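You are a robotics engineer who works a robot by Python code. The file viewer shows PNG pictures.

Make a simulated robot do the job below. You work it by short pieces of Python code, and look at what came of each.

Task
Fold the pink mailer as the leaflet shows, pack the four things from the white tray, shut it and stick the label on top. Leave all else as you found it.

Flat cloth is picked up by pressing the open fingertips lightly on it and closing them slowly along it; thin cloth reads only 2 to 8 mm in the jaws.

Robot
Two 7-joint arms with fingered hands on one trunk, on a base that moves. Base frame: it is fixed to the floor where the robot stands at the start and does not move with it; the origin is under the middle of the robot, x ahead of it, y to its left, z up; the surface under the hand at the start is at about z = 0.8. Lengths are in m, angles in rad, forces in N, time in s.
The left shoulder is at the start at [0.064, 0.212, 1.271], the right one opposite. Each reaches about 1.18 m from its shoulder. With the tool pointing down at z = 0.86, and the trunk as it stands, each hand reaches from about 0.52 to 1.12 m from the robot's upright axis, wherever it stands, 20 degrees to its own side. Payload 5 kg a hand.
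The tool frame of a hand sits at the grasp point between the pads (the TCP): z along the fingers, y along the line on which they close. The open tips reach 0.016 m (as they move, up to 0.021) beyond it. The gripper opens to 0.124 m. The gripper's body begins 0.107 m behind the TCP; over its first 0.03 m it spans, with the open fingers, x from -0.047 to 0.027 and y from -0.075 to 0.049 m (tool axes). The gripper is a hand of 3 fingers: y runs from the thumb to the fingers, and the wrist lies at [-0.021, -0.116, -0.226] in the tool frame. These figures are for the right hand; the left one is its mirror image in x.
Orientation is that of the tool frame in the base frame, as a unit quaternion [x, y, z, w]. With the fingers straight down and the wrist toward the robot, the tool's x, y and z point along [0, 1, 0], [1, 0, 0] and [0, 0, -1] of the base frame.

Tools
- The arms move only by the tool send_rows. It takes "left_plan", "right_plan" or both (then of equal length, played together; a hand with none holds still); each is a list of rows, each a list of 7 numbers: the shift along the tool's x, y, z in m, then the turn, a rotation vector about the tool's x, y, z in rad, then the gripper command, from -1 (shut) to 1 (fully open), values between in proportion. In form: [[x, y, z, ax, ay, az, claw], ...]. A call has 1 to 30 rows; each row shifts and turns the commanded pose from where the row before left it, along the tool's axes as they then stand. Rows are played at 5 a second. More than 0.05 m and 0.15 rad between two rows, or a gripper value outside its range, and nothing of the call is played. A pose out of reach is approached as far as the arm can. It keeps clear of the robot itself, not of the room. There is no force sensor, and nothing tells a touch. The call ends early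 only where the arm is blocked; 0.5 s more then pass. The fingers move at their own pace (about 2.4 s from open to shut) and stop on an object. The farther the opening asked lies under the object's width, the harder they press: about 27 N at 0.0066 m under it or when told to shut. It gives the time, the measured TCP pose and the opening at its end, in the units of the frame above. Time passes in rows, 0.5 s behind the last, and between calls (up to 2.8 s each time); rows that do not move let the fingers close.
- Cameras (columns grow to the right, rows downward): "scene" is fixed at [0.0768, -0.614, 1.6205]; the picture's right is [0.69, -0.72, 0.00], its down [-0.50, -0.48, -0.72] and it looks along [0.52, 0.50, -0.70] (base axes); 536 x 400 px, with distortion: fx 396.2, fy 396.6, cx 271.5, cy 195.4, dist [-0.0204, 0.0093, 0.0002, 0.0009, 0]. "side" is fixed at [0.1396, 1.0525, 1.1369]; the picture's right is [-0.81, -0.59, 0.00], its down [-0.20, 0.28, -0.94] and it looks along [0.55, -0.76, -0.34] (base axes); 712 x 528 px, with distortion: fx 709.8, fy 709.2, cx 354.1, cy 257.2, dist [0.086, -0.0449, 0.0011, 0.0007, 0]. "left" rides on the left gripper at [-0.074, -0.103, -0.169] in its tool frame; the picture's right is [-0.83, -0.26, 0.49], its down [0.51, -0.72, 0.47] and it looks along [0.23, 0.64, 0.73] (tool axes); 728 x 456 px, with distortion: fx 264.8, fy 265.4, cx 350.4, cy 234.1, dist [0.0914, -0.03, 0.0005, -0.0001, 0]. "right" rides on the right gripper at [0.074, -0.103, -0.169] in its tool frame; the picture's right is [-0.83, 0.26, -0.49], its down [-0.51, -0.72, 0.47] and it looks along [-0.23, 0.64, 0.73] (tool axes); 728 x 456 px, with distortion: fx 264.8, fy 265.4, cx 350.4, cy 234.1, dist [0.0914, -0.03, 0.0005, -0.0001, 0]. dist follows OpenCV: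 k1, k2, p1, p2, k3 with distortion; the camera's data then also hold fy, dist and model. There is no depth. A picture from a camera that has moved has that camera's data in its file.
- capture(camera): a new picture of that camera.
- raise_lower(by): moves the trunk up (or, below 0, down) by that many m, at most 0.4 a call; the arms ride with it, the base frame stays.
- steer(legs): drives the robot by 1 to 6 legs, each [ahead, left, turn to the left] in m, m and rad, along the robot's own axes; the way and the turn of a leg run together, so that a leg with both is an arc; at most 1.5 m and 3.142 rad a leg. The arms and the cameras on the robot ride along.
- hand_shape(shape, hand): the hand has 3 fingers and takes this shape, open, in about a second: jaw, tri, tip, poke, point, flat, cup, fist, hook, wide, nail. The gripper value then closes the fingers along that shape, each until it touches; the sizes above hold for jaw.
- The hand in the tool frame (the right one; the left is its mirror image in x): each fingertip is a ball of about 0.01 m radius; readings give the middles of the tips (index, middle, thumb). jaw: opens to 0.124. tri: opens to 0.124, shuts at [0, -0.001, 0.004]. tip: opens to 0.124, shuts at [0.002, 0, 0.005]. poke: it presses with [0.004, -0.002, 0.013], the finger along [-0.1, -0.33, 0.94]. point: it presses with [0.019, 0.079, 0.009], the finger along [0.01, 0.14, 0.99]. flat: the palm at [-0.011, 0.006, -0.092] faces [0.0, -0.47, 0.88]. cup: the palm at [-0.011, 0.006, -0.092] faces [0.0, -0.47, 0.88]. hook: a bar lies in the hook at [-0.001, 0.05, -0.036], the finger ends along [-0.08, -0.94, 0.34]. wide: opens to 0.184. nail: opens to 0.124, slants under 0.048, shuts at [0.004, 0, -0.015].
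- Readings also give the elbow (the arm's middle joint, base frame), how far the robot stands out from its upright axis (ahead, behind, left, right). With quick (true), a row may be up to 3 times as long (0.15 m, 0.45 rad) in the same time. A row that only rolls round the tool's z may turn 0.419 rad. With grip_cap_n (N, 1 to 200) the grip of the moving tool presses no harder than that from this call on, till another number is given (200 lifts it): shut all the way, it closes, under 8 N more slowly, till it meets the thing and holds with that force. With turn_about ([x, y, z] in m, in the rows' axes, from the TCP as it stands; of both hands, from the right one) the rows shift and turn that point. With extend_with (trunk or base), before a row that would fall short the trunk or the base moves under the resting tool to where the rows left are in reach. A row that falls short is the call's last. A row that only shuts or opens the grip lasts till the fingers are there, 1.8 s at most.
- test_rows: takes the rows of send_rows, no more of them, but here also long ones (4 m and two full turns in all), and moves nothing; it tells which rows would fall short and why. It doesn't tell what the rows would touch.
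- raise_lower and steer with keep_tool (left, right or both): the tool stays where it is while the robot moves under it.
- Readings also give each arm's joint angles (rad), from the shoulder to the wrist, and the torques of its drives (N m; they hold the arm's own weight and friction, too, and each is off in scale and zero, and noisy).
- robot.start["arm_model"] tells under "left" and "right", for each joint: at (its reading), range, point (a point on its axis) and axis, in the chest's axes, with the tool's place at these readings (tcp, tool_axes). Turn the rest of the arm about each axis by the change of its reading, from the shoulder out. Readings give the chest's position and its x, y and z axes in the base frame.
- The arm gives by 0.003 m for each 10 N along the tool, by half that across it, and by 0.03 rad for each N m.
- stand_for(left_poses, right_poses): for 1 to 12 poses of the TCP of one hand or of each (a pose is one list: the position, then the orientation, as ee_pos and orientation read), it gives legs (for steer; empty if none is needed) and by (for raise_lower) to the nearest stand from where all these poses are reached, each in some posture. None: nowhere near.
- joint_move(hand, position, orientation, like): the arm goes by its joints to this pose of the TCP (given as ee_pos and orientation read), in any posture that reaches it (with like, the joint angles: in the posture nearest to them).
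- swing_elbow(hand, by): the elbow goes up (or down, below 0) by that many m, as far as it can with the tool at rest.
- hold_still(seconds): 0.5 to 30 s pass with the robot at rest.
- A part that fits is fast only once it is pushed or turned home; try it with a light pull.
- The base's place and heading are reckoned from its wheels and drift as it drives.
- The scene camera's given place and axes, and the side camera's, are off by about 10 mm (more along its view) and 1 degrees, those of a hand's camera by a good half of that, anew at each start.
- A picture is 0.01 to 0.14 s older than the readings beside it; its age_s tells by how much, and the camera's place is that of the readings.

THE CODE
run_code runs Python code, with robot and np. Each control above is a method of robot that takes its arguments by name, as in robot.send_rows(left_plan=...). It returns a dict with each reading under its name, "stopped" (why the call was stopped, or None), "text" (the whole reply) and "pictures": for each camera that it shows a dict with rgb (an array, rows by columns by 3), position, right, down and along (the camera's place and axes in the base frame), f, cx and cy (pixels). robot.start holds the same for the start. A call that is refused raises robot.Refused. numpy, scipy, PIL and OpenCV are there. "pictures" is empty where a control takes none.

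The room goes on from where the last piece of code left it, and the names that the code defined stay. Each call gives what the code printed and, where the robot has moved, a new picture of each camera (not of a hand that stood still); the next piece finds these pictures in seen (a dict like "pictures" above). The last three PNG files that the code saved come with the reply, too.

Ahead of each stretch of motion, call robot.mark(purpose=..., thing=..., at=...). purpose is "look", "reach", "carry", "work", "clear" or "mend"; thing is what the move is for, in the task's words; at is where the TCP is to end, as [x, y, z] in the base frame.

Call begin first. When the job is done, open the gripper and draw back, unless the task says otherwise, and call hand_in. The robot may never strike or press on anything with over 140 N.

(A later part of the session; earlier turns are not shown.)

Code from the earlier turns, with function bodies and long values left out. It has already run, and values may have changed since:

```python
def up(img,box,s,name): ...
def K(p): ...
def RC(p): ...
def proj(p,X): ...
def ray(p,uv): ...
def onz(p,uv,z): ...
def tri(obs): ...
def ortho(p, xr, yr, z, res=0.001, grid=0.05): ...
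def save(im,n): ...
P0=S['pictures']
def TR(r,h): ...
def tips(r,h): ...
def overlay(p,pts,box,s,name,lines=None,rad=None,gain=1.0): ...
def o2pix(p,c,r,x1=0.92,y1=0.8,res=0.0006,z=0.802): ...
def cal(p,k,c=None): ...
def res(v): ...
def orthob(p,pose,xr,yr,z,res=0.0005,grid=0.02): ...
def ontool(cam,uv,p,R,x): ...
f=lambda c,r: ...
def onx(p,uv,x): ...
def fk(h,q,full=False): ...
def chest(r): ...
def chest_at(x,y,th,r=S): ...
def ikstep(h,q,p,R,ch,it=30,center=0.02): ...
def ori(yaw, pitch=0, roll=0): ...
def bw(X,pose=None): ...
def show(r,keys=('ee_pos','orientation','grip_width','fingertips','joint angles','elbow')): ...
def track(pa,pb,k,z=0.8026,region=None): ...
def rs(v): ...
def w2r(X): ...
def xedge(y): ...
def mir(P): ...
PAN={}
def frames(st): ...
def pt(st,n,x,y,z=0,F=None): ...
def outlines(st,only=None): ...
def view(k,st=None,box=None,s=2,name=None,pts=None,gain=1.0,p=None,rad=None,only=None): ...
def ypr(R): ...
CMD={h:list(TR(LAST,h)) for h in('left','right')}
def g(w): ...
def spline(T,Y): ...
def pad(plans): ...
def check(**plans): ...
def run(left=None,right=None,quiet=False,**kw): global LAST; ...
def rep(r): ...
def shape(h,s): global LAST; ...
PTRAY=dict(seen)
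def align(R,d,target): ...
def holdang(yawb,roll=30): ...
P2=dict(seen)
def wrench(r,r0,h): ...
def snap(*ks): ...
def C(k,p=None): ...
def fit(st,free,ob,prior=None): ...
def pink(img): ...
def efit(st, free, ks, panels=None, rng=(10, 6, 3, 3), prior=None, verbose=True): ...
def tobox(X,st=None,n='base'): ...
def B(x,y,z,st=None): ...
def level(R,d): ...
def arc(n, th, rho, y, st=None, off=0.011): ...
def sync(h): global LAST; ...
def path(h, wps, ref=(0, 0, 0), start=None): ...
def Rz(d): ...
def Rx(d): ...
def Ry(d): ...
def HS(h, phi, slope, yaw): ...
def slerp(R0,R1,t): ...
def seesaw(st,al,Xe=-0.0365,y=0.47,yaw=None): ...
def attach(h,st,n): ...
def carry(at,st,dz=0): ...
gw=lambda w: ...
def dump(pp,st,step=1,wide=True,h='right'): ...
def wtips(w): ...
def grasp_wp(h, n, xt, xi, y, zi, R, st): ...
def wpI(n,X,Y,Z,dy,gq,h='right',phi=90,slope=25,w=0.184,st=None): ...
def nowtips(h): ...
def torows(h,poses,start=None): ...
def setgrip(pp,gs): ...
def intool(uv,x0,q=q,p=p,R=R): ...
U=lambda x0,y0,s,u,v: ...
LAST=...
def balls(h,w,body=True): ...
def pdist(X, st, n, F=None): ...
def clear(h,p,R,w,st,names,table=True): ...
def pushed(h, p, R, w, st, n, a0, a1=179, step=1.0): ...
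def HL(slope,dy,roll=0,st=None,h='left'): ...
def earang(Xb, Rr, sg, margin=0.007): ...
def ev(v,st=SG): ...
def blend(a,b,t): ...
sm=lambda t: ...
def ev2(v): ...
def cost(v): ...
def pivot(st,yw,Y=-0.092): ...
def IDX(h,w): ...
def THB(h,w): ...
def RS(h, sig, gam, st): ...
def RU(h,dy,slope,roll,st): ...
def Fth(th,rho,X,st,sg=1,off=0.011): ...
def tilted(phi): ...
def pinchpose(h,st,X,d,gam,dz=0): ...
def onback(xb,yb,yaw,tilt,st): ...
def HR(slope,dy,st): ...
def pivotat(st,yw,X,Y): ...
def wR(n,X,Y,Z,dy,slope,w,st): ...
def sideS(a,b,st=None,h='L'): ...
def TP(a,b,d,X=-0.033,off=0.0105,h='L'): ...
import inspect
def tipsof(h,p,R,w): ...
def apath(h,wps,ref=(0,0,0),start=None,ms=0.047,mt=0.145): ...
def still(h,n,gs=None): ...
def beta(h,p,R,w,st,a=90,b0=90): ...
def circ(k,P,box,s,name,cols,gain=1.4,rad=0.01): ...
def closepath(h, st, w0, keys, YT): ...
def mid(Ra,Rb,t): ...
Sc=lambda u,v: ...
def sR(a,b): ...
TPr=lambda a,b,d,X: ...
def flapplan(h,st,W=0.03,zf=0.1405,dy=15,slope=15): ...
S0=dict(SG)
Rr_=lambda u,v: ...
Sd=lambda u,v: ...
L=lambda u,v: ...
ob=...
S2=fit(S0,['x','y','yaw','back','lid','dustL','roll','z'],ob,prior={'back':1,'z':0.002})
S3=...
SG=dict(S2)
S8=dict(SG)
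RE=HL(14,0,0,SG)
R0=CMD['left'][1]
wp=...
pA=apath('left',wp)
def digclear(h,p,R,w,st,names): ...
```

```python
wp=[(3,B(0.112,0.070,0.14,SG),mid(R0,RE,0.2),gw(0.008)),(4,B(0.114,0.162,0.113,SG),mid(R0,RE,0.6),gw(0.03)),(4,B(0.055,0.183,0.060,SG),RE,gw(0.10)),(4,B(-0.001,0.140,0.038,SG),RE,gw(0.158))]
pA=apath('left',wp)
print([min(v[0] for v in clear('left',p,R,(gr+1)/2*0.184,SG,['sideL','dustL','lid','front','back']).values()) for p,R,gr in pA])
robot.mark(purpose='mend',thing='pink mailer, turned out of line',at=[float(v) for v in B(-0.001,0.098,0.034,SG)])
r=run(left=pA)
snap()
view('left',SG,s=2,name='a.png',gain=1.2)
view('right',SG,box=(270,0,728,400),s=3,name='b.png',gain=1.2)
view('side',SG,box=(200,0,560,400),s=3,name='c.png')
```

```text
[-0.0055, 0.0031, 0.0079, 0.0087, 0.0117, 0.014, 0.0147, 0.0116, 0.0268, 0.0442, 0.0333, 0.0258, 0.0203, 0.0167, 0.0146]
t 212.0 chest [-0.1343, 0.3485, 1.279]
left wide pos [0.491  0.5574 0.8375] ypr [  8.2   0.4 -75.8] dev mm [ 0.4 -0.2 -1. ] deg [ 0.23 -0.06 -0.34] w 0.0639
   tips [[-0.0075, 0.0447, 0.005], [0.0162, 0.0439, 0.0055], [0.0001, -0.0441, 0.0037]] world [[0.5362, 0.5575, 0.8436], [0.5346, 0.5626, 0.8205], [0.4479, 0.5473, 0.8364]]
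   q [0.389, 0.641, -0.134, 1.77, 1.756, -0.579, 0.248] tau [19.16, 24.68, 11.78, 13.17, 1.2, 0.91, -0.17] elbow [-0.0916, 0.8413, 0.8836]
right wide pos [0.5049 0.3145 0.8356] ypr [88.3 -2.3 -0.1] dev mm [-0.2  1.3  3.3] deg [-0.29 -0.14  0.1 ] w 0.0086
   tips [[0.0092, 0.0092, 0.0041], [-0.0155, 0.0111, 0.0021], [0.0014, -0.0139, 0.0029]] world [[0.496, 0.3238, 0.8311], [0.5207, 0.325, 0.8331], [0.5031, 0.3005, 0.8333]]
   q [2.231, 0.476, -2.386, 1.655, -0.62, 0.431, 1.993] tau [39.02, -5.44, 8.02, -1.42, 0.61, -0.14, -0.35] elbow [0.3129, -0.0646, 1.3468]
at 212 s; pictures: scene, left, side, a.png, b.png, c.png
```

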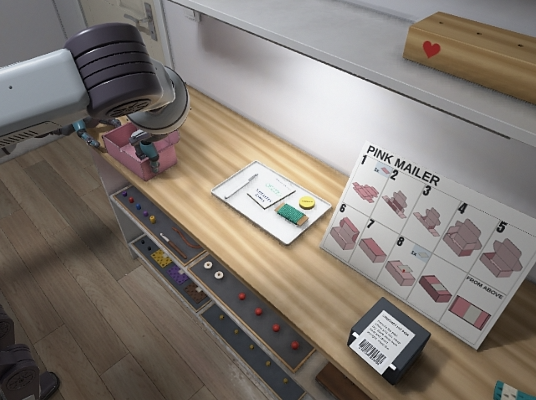

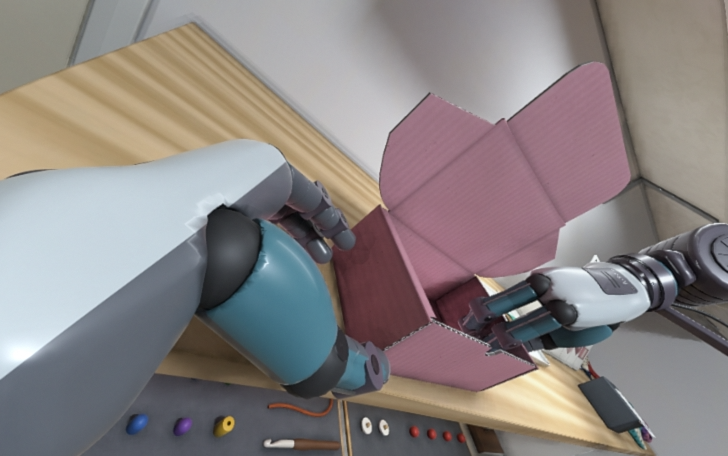

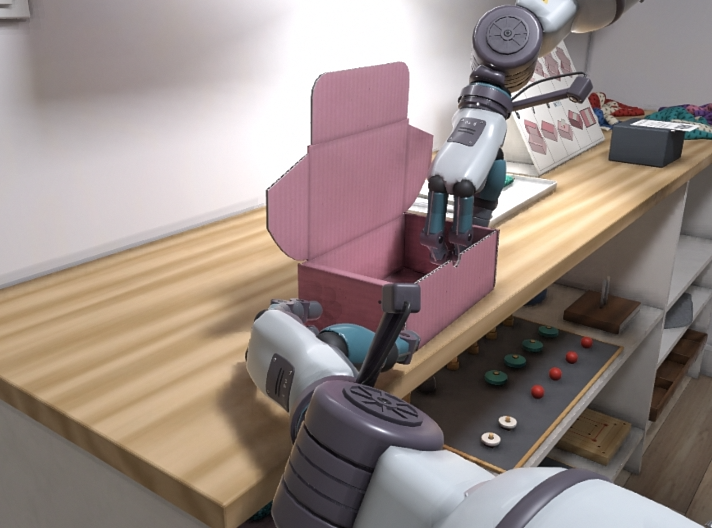

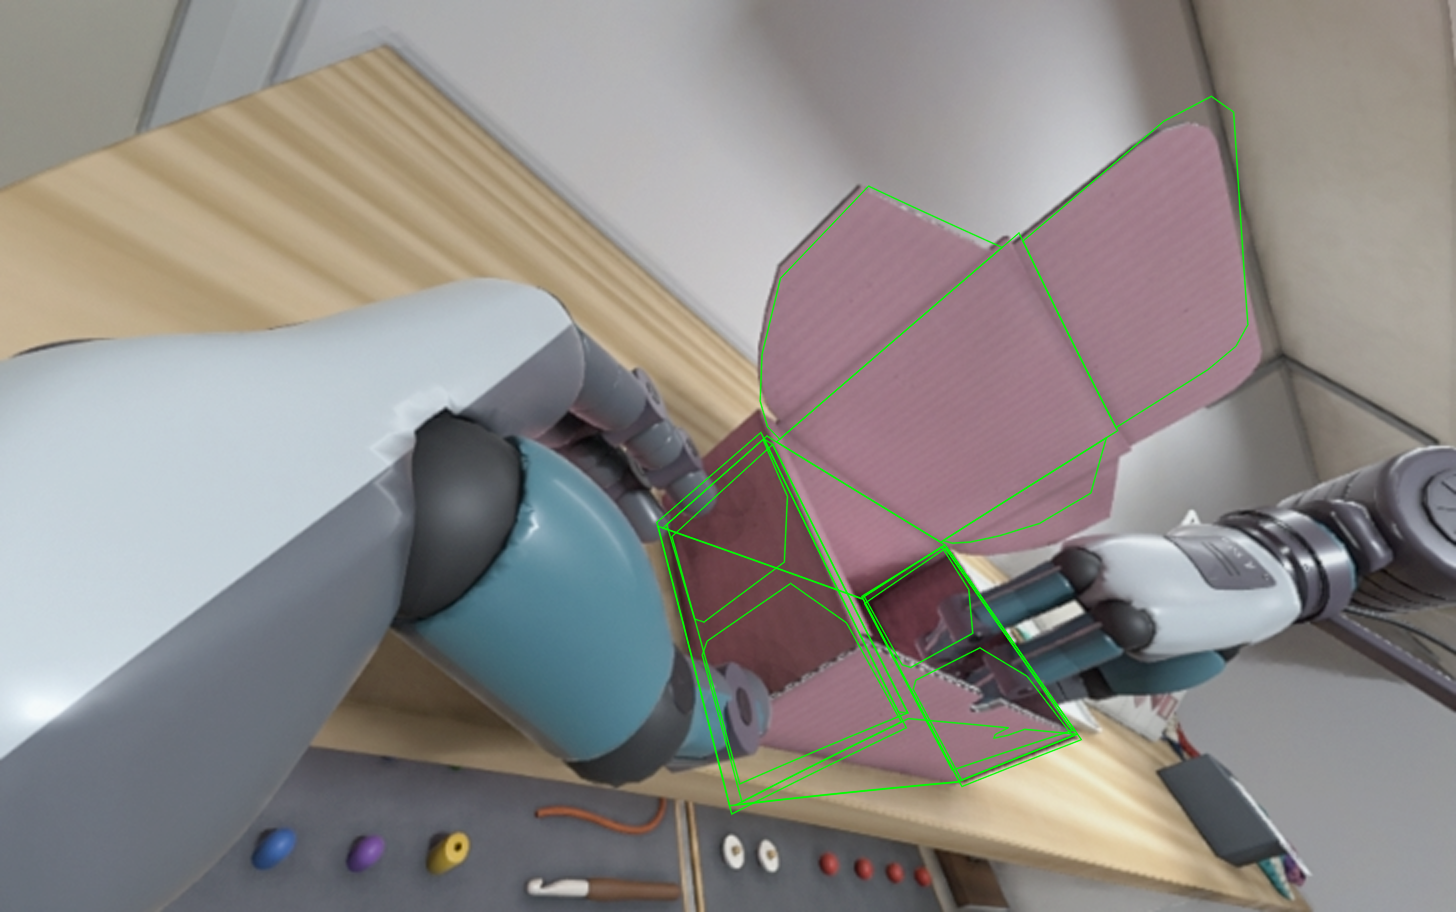

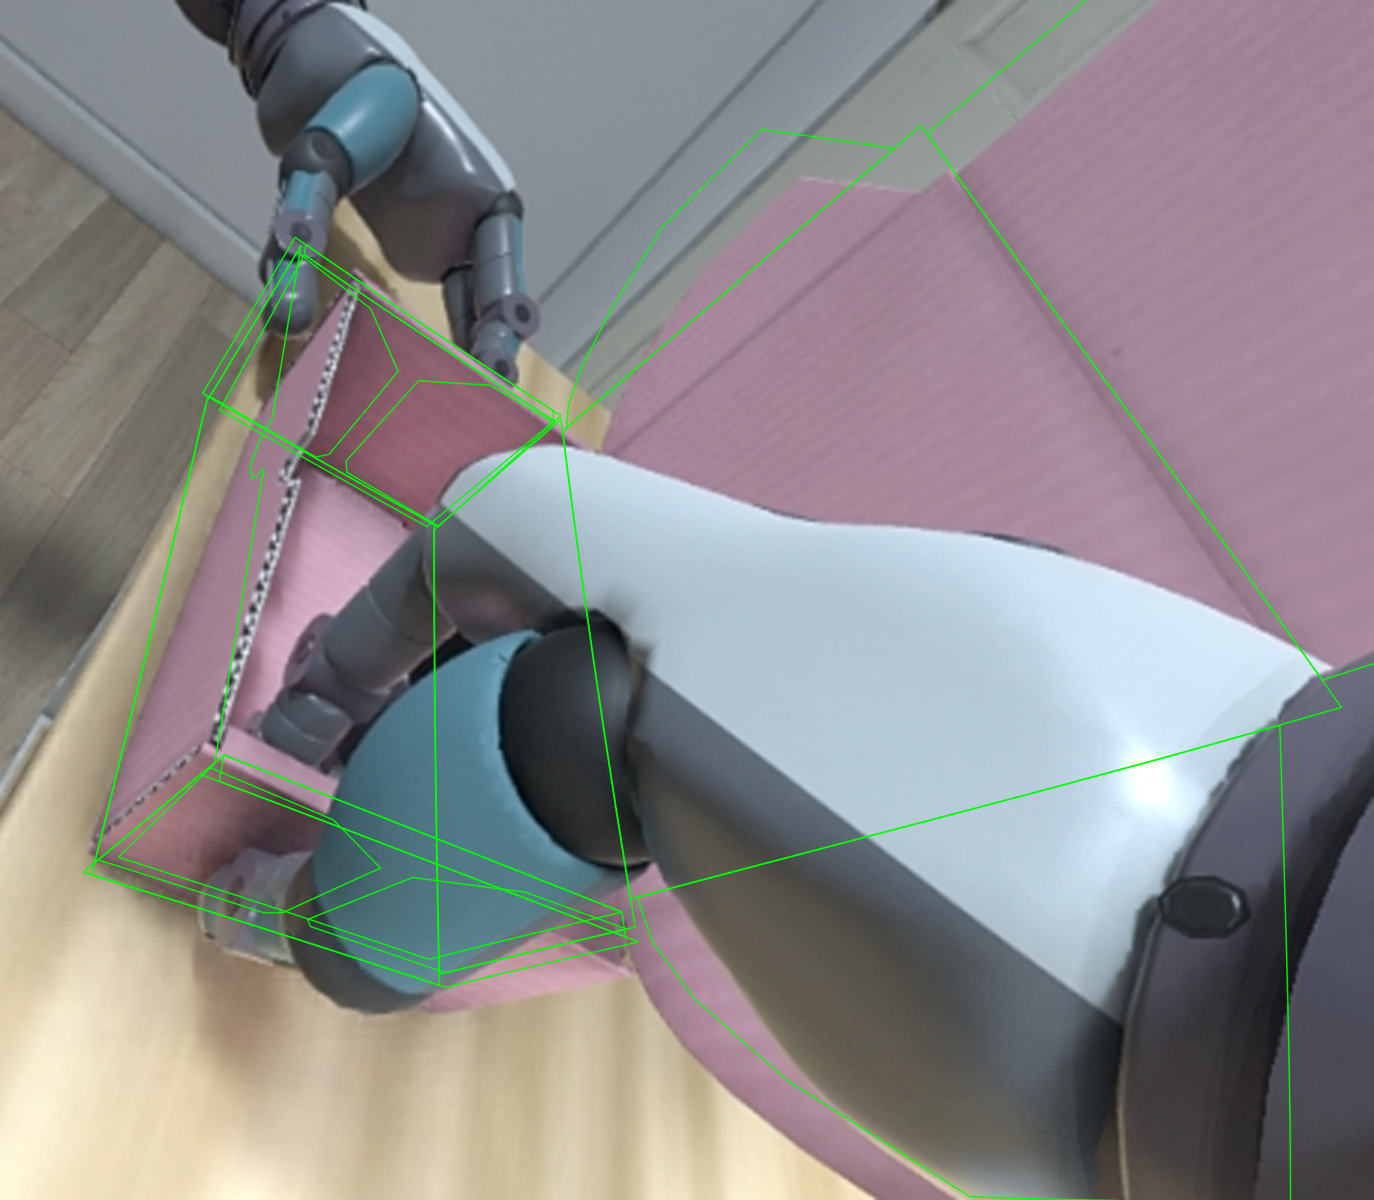

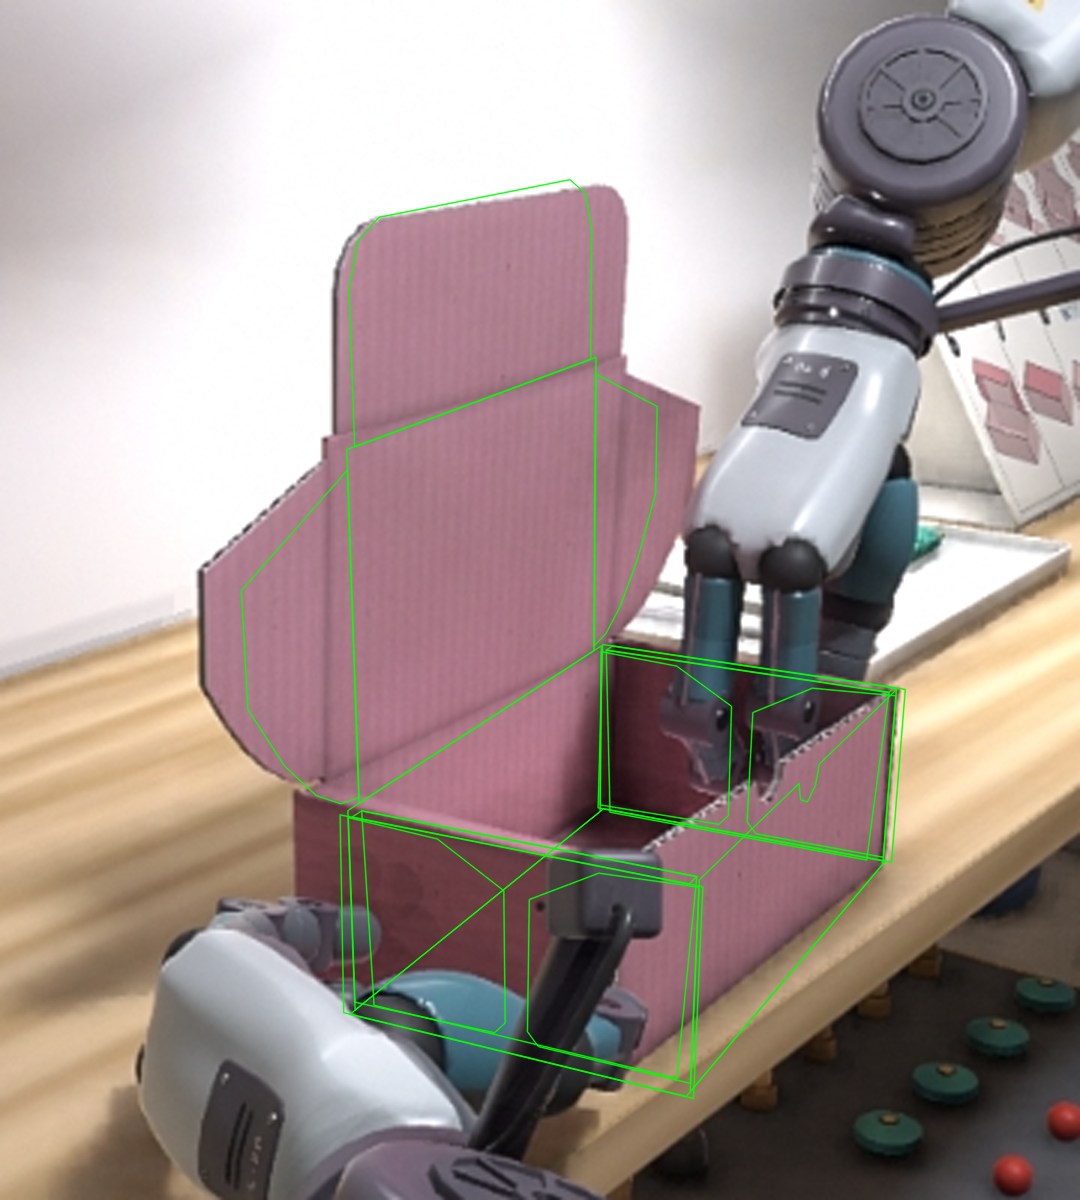

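```python
snap()
p,R=TR(LAST,'left'); print(np.round((nowtips('left')-p)@R,4))
S0=dict(SG); S0.update(yaw=2.5,x=0.523,y=0.417,lid=3)
S1=efit(S0,['x','y','yaw','back','lid','dustL'],['left','right','side','scene'],panels=['base','front','back','lid','tuck','dustL','dustR'],prior={'back':1})
view('left',S1,s=2,name='a.png',gain=1.2)
view('right',S1,box=(270,0,728,400),s=3,name='b.png',gain=1.2)
view('side',S1,box=(200,0,560,400),s=3,name='c.png')
```

```text
[[-0.0099  0.081  -0.003 ]
 [ 0.0154  0.0853 -0.0053]
 [-0.0022 -0.0861 -0.0063]]
{'x': 0.5251, 'y': 0.4192, 'yaw': 2.1763, 'back': 93.4294, 'lid': -3.0303, 'dustL': 1.1868} n 577 med 0.97 {'le:base': 36, 'le:front': 34, 'le:lid': 2, 'le:tuck': 45, 'le:dustL': 28, 'le:dustR': 25, 'ri:base': 42, 'ri:front': 45, 'ri:lid': 1, 'ri:tuck': 6, 'ri:dustL': 29, 'ri:dustR': 12, 'si:base': 32, 'si:front': 31, 'si:lid': 3, 'si:tuck': 47, 'si:dustL': 27, 'si:dustR': 24, 'sc:base': 42, 'sc:front': 43, 'sc:back': 9, 'sc:tuck': 1, 'sc:dustR': 13}
at 213 s; pictures: scene, left, side, a.png, b.png, c.png
```

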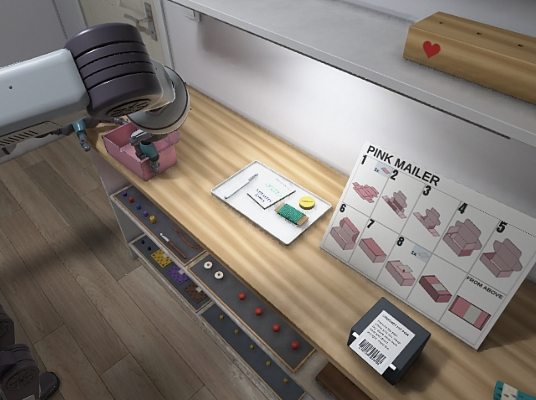

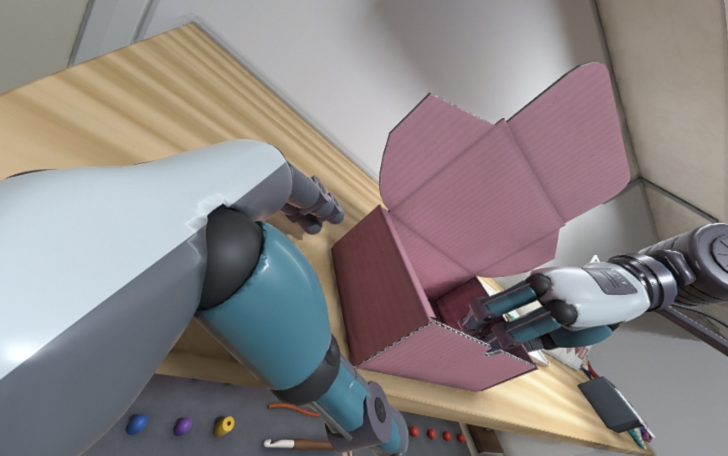

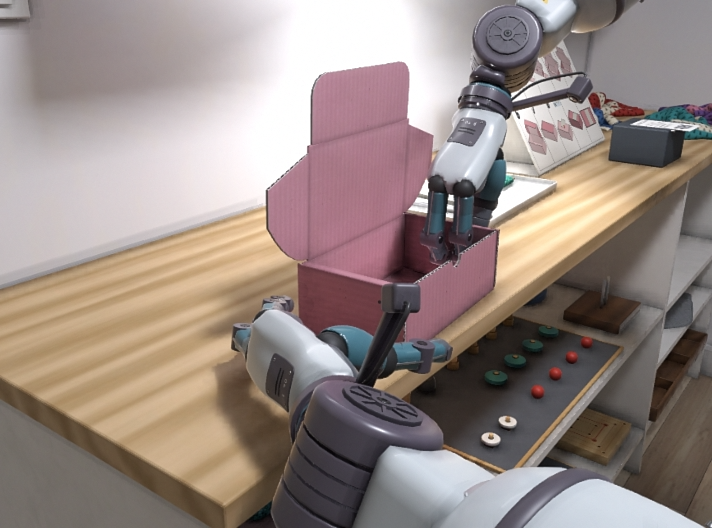

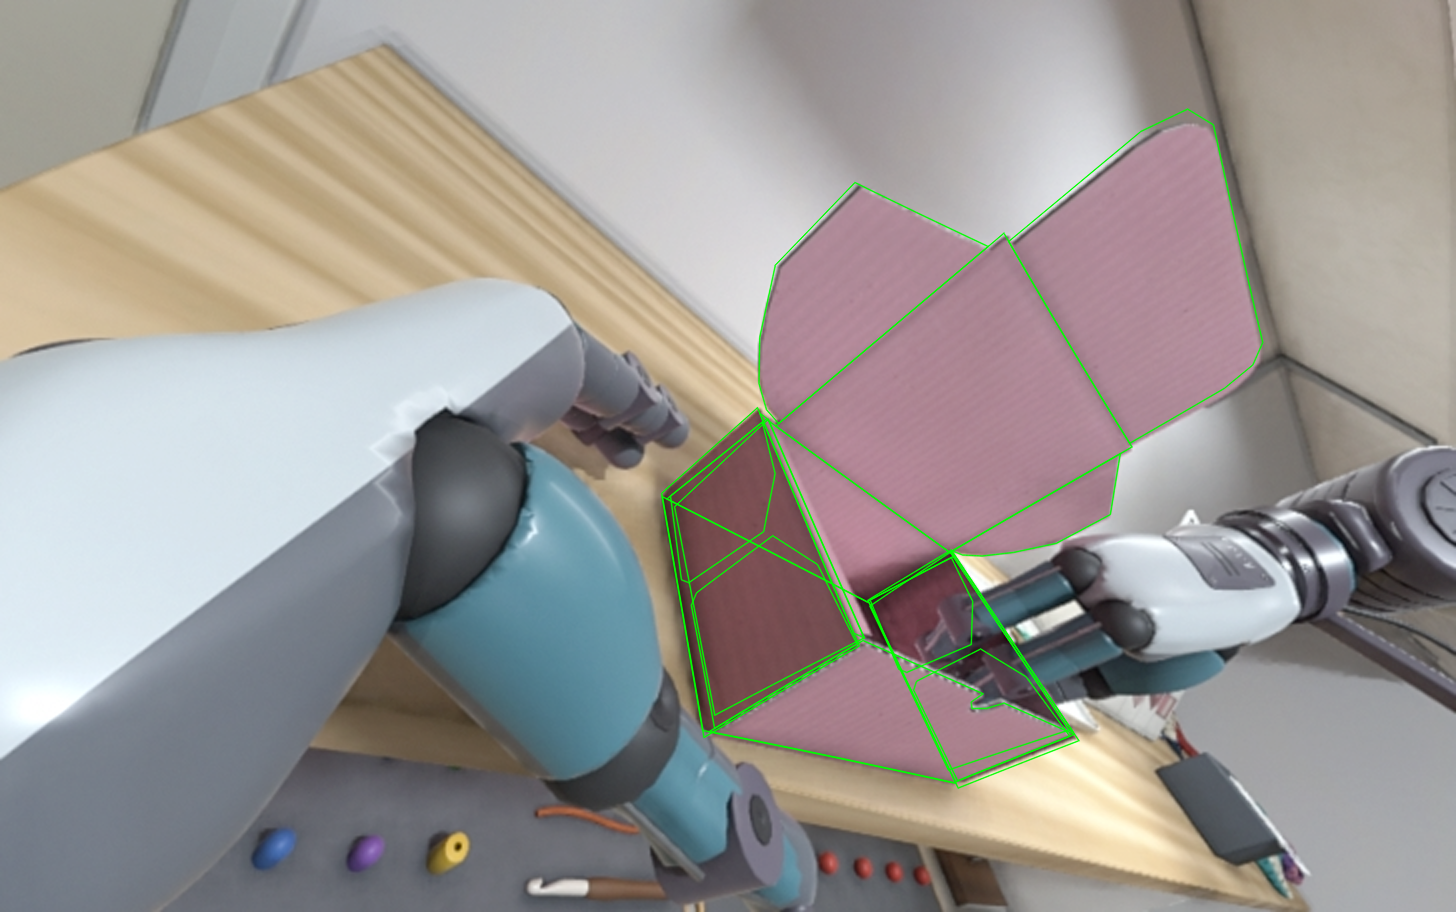

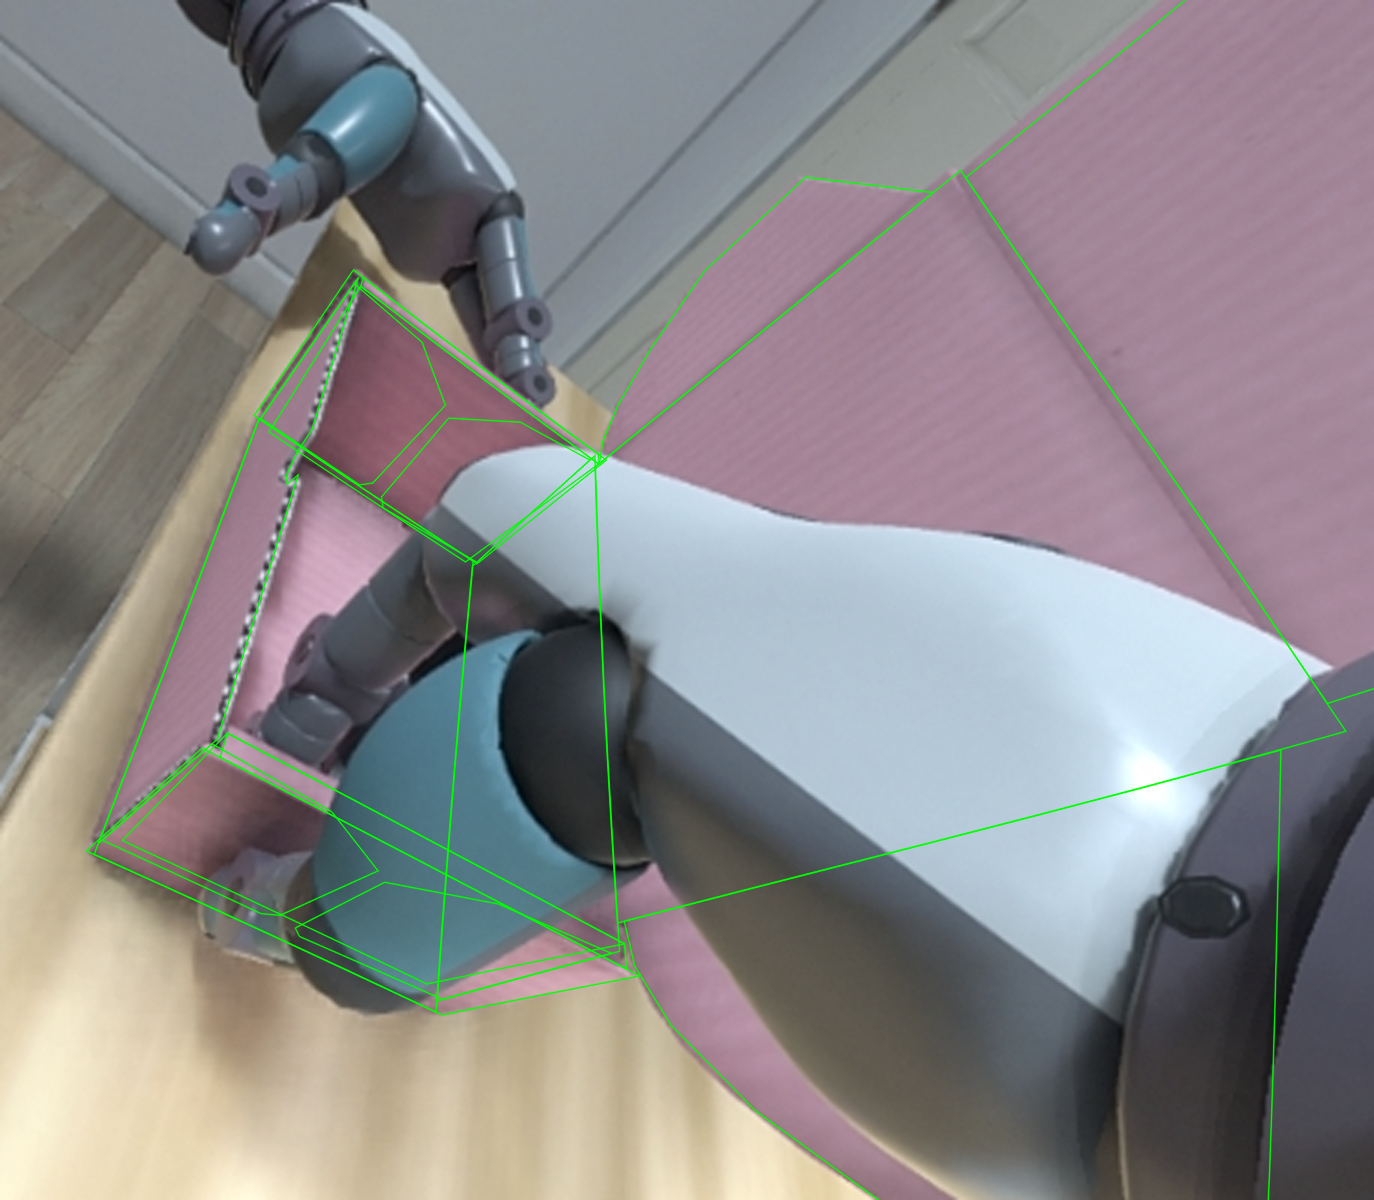

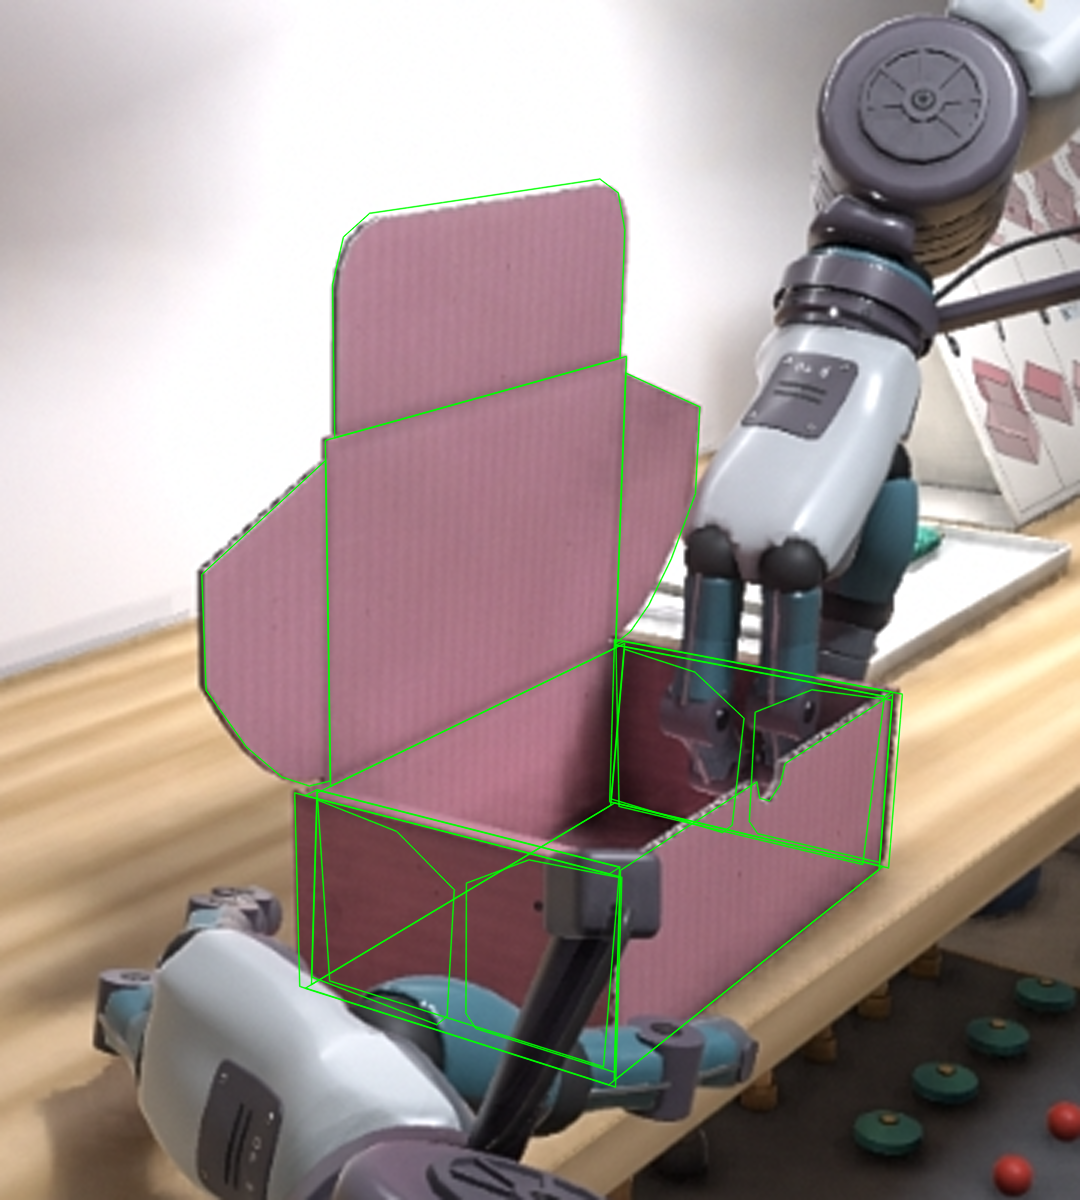

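```python
SG=dict(S1); SG.update(back=91,lid=-0.6,dustL=0); ST=dict(SG)
RE=HL(14,0,0,SG)
pA=apath('left',[(3,B(-0.002,0.122,0.036,SG),RE),(3,B(-0.002,0.097,0.034,SG),RE),(5,None,None)]); pA=setgrip(pA,[gw(0.158)]*5+[-1])
print([min(v[0] for v in clear('left',p,R,0.15,SG,['sideL','dustL','lid','front','back']).values()) for p,R,gr in pA[:6]])
robot.mark(purpose='reach',thing='left end of the pink mailer',at=[float(v) for v in pA[-1][0]])
r=run(left=pA,grip_cap_n=14)
snap()
print(np.round(tobox(nowtips('left'),SG,'base'),4).tolist())
view('left',SG,s=2,name='a.png',gain=1.2)
view('side',SG,box=(200,0,560,400),s=3,name='c.png')
```

```text
[0.0133, 0.0126, 0.0118, 0.0092, 0.0065, 0.0041]
t 215.8 chest [-0.1344, 0.3486, 1.2792]
left wide pos [0.5185 0.5169 0.8342] ypr [  1.6   0.6 -76. ] dev mm [-0.9  0.8 -0.3] deg [ 0.03 -0.15 -0.  ] w 0.1297
   tips [[-0.0081, 0.0784, -0.0004], [0.015, 0.0742, 0.0043], [-0.0009, -0.0729, 0.0021]] world [[0.5969, 0.5183, 0.8424], [0.5927, 0.5192, 0.8188], [0.4457, 0.5119, 0.8344]]
   q [0.524, 0.595, -0.22, 1.665, 1.794, -0.677, 0.182] tau [22.7, 22.83, 10.47, 14.34, 1.13, 0.72, -0.04] elbow [-0.0413, 0.819, 0.8747]
right wide pos [0.5047 0.3147 0.8354] ypr [88.3 -2.3 -0.1] dev mm [-0.4  1.5  3.1] deg [-0.29 -0.14  0.1 ] w 0.0091
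   tips [[0.0092, 0.0092, 0.0041], [-0.0155, 0.0111, 0.0021], [0.0014, -0.0139, 0.0029]] world [[0.4958, 0.324, 0.8309], [0.5205, 0.3252, 0.8329], [0.5029, 0.3007, 0.8331]]
   q [2.229, 0.476, -2.386, 1.655, -0.62, 0.431, 1.991] tau [38.36, -4.96, 8.56, -1.35, 0.65, -0.1, -0.46] elbow [0.3129, -0.0646, 1.3468]
[[0.0765, 0.0949, 0.0407], [0.0726, 0.0971, 0.0177], [-0.0745, 0.0957, 0.0327]]
at 216 s; pictures: scene, left, side, a.png, c.png
```

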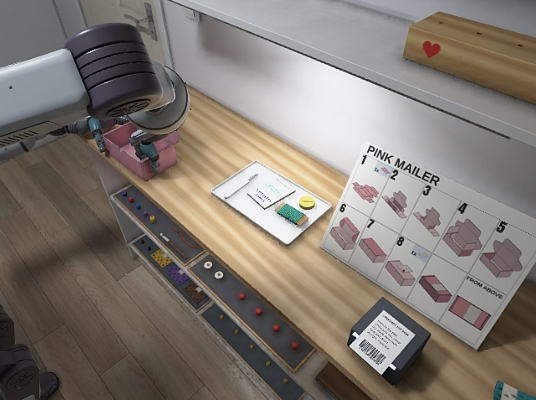

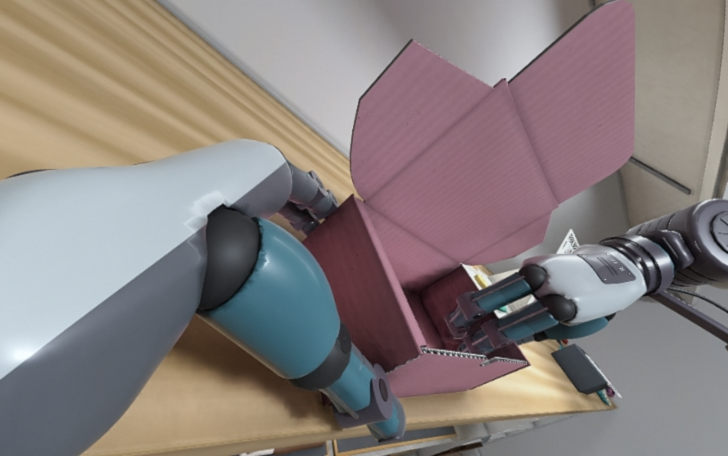

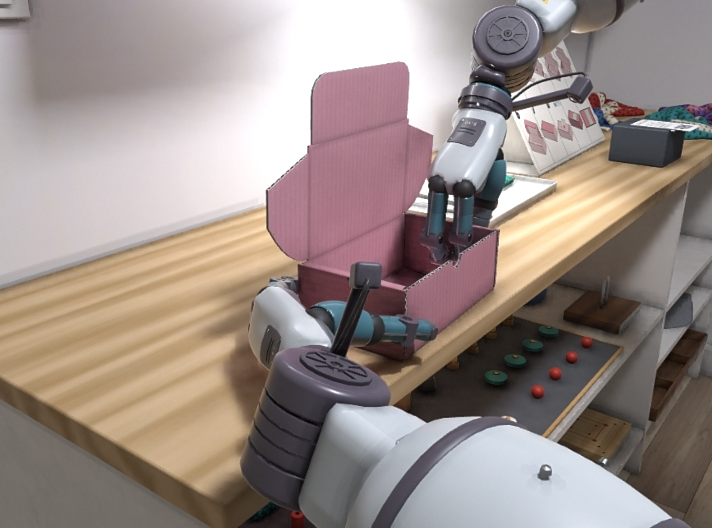

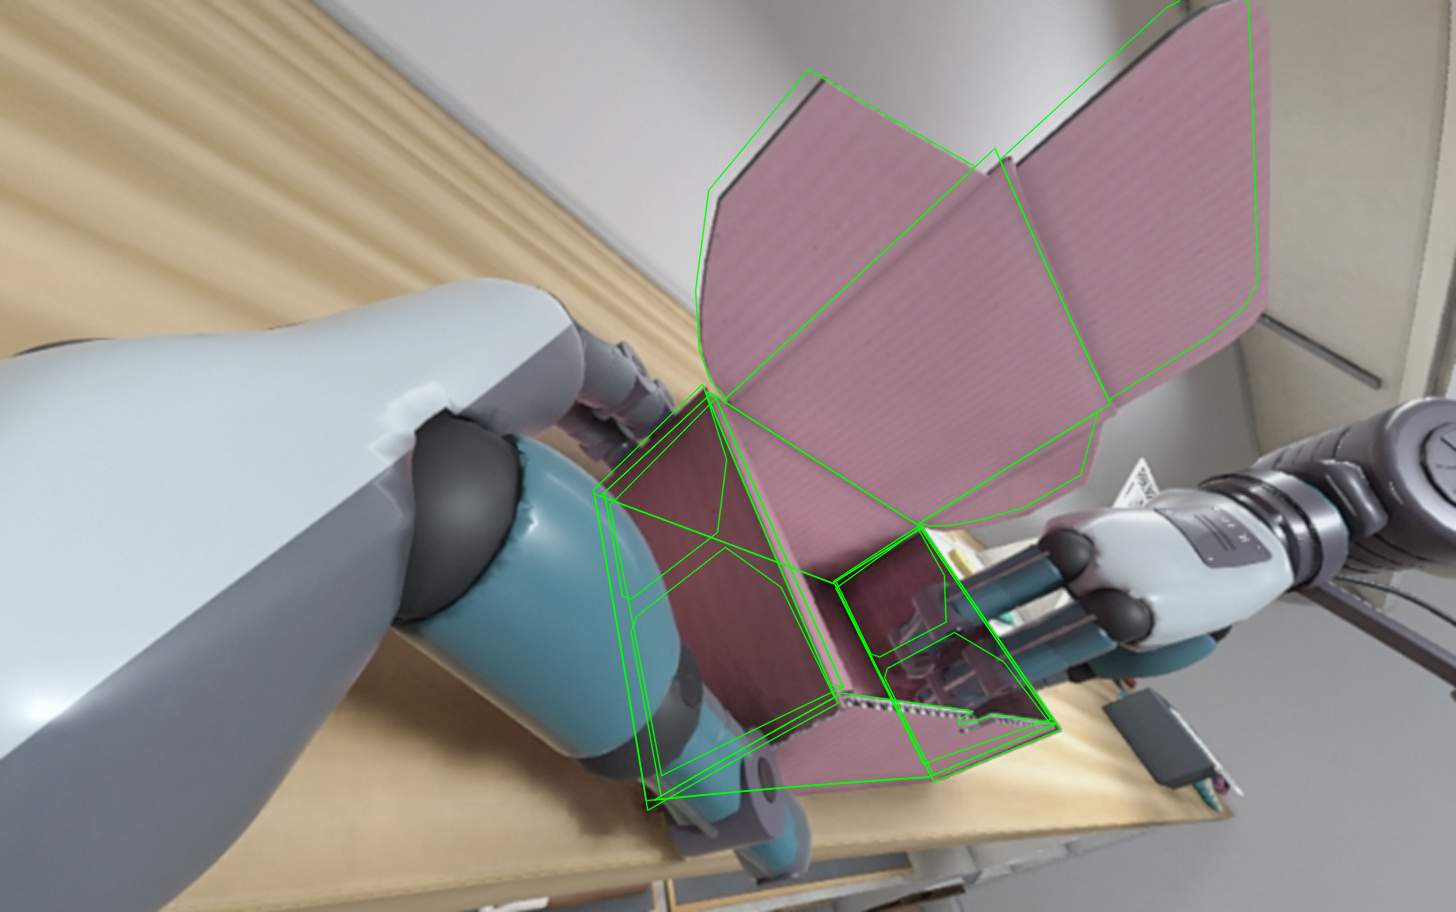

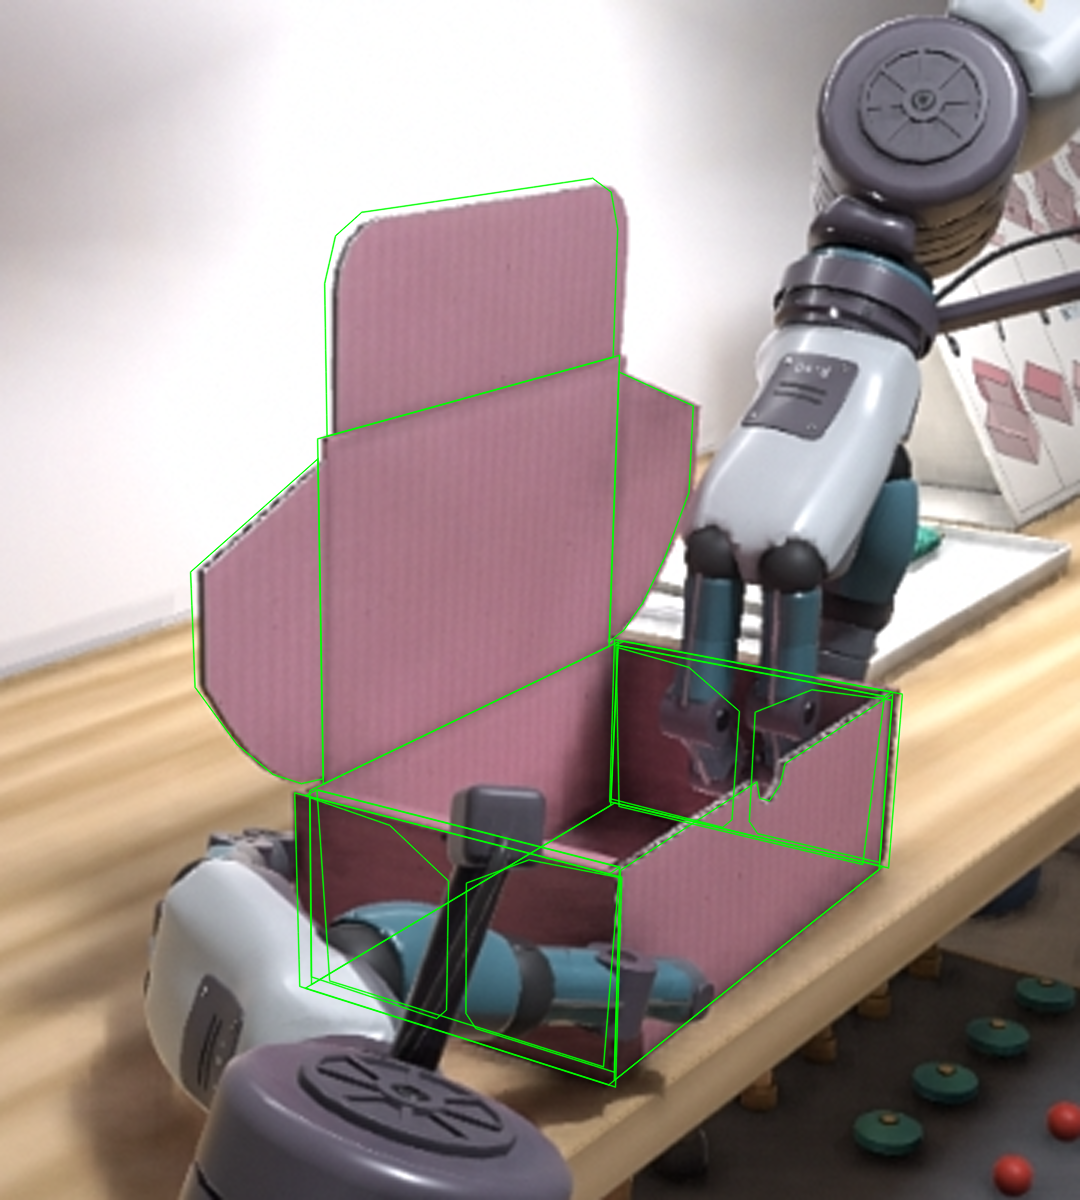

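```python
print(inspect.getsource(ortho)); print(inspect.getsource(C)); print(type(PTRAY),list(PTRAY.keys()),list(P2.keys()),list(P0.keys()))
for nm,D_ in (('PTRAY',PTRAY),('P2',P2),('P0',P0)):
    for k in D_:
        if k in('left','right'): print(nm,k,np.round(D_[k]['position'],3))
view('scene',None,box=(200,145,345,255),s=9,name='a.png')
q=C('right',PTRAY['right']); print(proj(q,np.array([[0.68,-0.03,0.805]])))
overlay(q,None,(0,0,728,456),2,'b.png')
```

```text
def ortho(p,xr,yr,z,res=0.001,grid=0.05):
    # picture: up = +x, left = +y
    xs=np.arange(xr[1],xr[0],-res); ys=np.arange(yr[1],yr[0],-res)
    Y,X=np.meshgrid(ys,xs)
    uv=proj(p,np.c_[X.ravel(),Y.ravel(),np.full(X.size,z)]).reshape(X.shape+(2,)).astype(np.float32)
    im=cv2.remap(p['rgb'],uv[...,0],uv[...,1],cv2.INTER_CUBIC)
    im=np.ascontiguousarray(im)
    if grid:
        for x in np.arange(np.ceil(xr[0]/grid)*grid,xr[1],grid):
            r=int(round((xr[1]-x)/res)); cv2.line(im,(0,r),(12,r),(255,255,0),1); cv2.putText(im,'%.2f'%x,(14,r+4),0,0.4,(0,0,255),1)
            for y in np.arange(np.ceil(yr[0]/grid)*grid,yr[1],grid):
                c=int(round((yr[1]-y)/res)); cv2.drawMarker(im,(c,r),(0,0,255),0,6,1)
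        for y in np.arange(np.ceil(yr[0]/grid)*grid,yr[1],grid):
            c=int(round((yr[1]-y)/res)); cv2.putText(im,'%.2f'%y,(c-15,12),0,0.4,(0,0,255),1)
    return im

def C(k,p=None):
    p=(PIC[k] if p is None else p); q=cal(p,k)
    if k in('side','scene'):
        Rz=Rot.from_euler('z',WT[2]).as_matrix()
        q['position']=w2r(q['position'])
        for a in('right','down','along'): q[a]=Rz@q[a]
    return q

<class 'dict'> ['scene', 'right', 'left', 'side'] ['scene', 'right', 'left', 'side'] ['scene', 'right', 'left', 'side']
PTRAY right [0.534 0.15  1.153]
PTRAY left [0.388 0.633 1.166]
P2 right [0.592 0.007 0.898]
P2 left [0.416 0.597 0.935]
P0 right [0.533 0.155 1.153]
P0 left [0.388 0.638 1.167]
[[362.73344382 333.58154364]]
at 216 s; pictures: a.png, b.png
```

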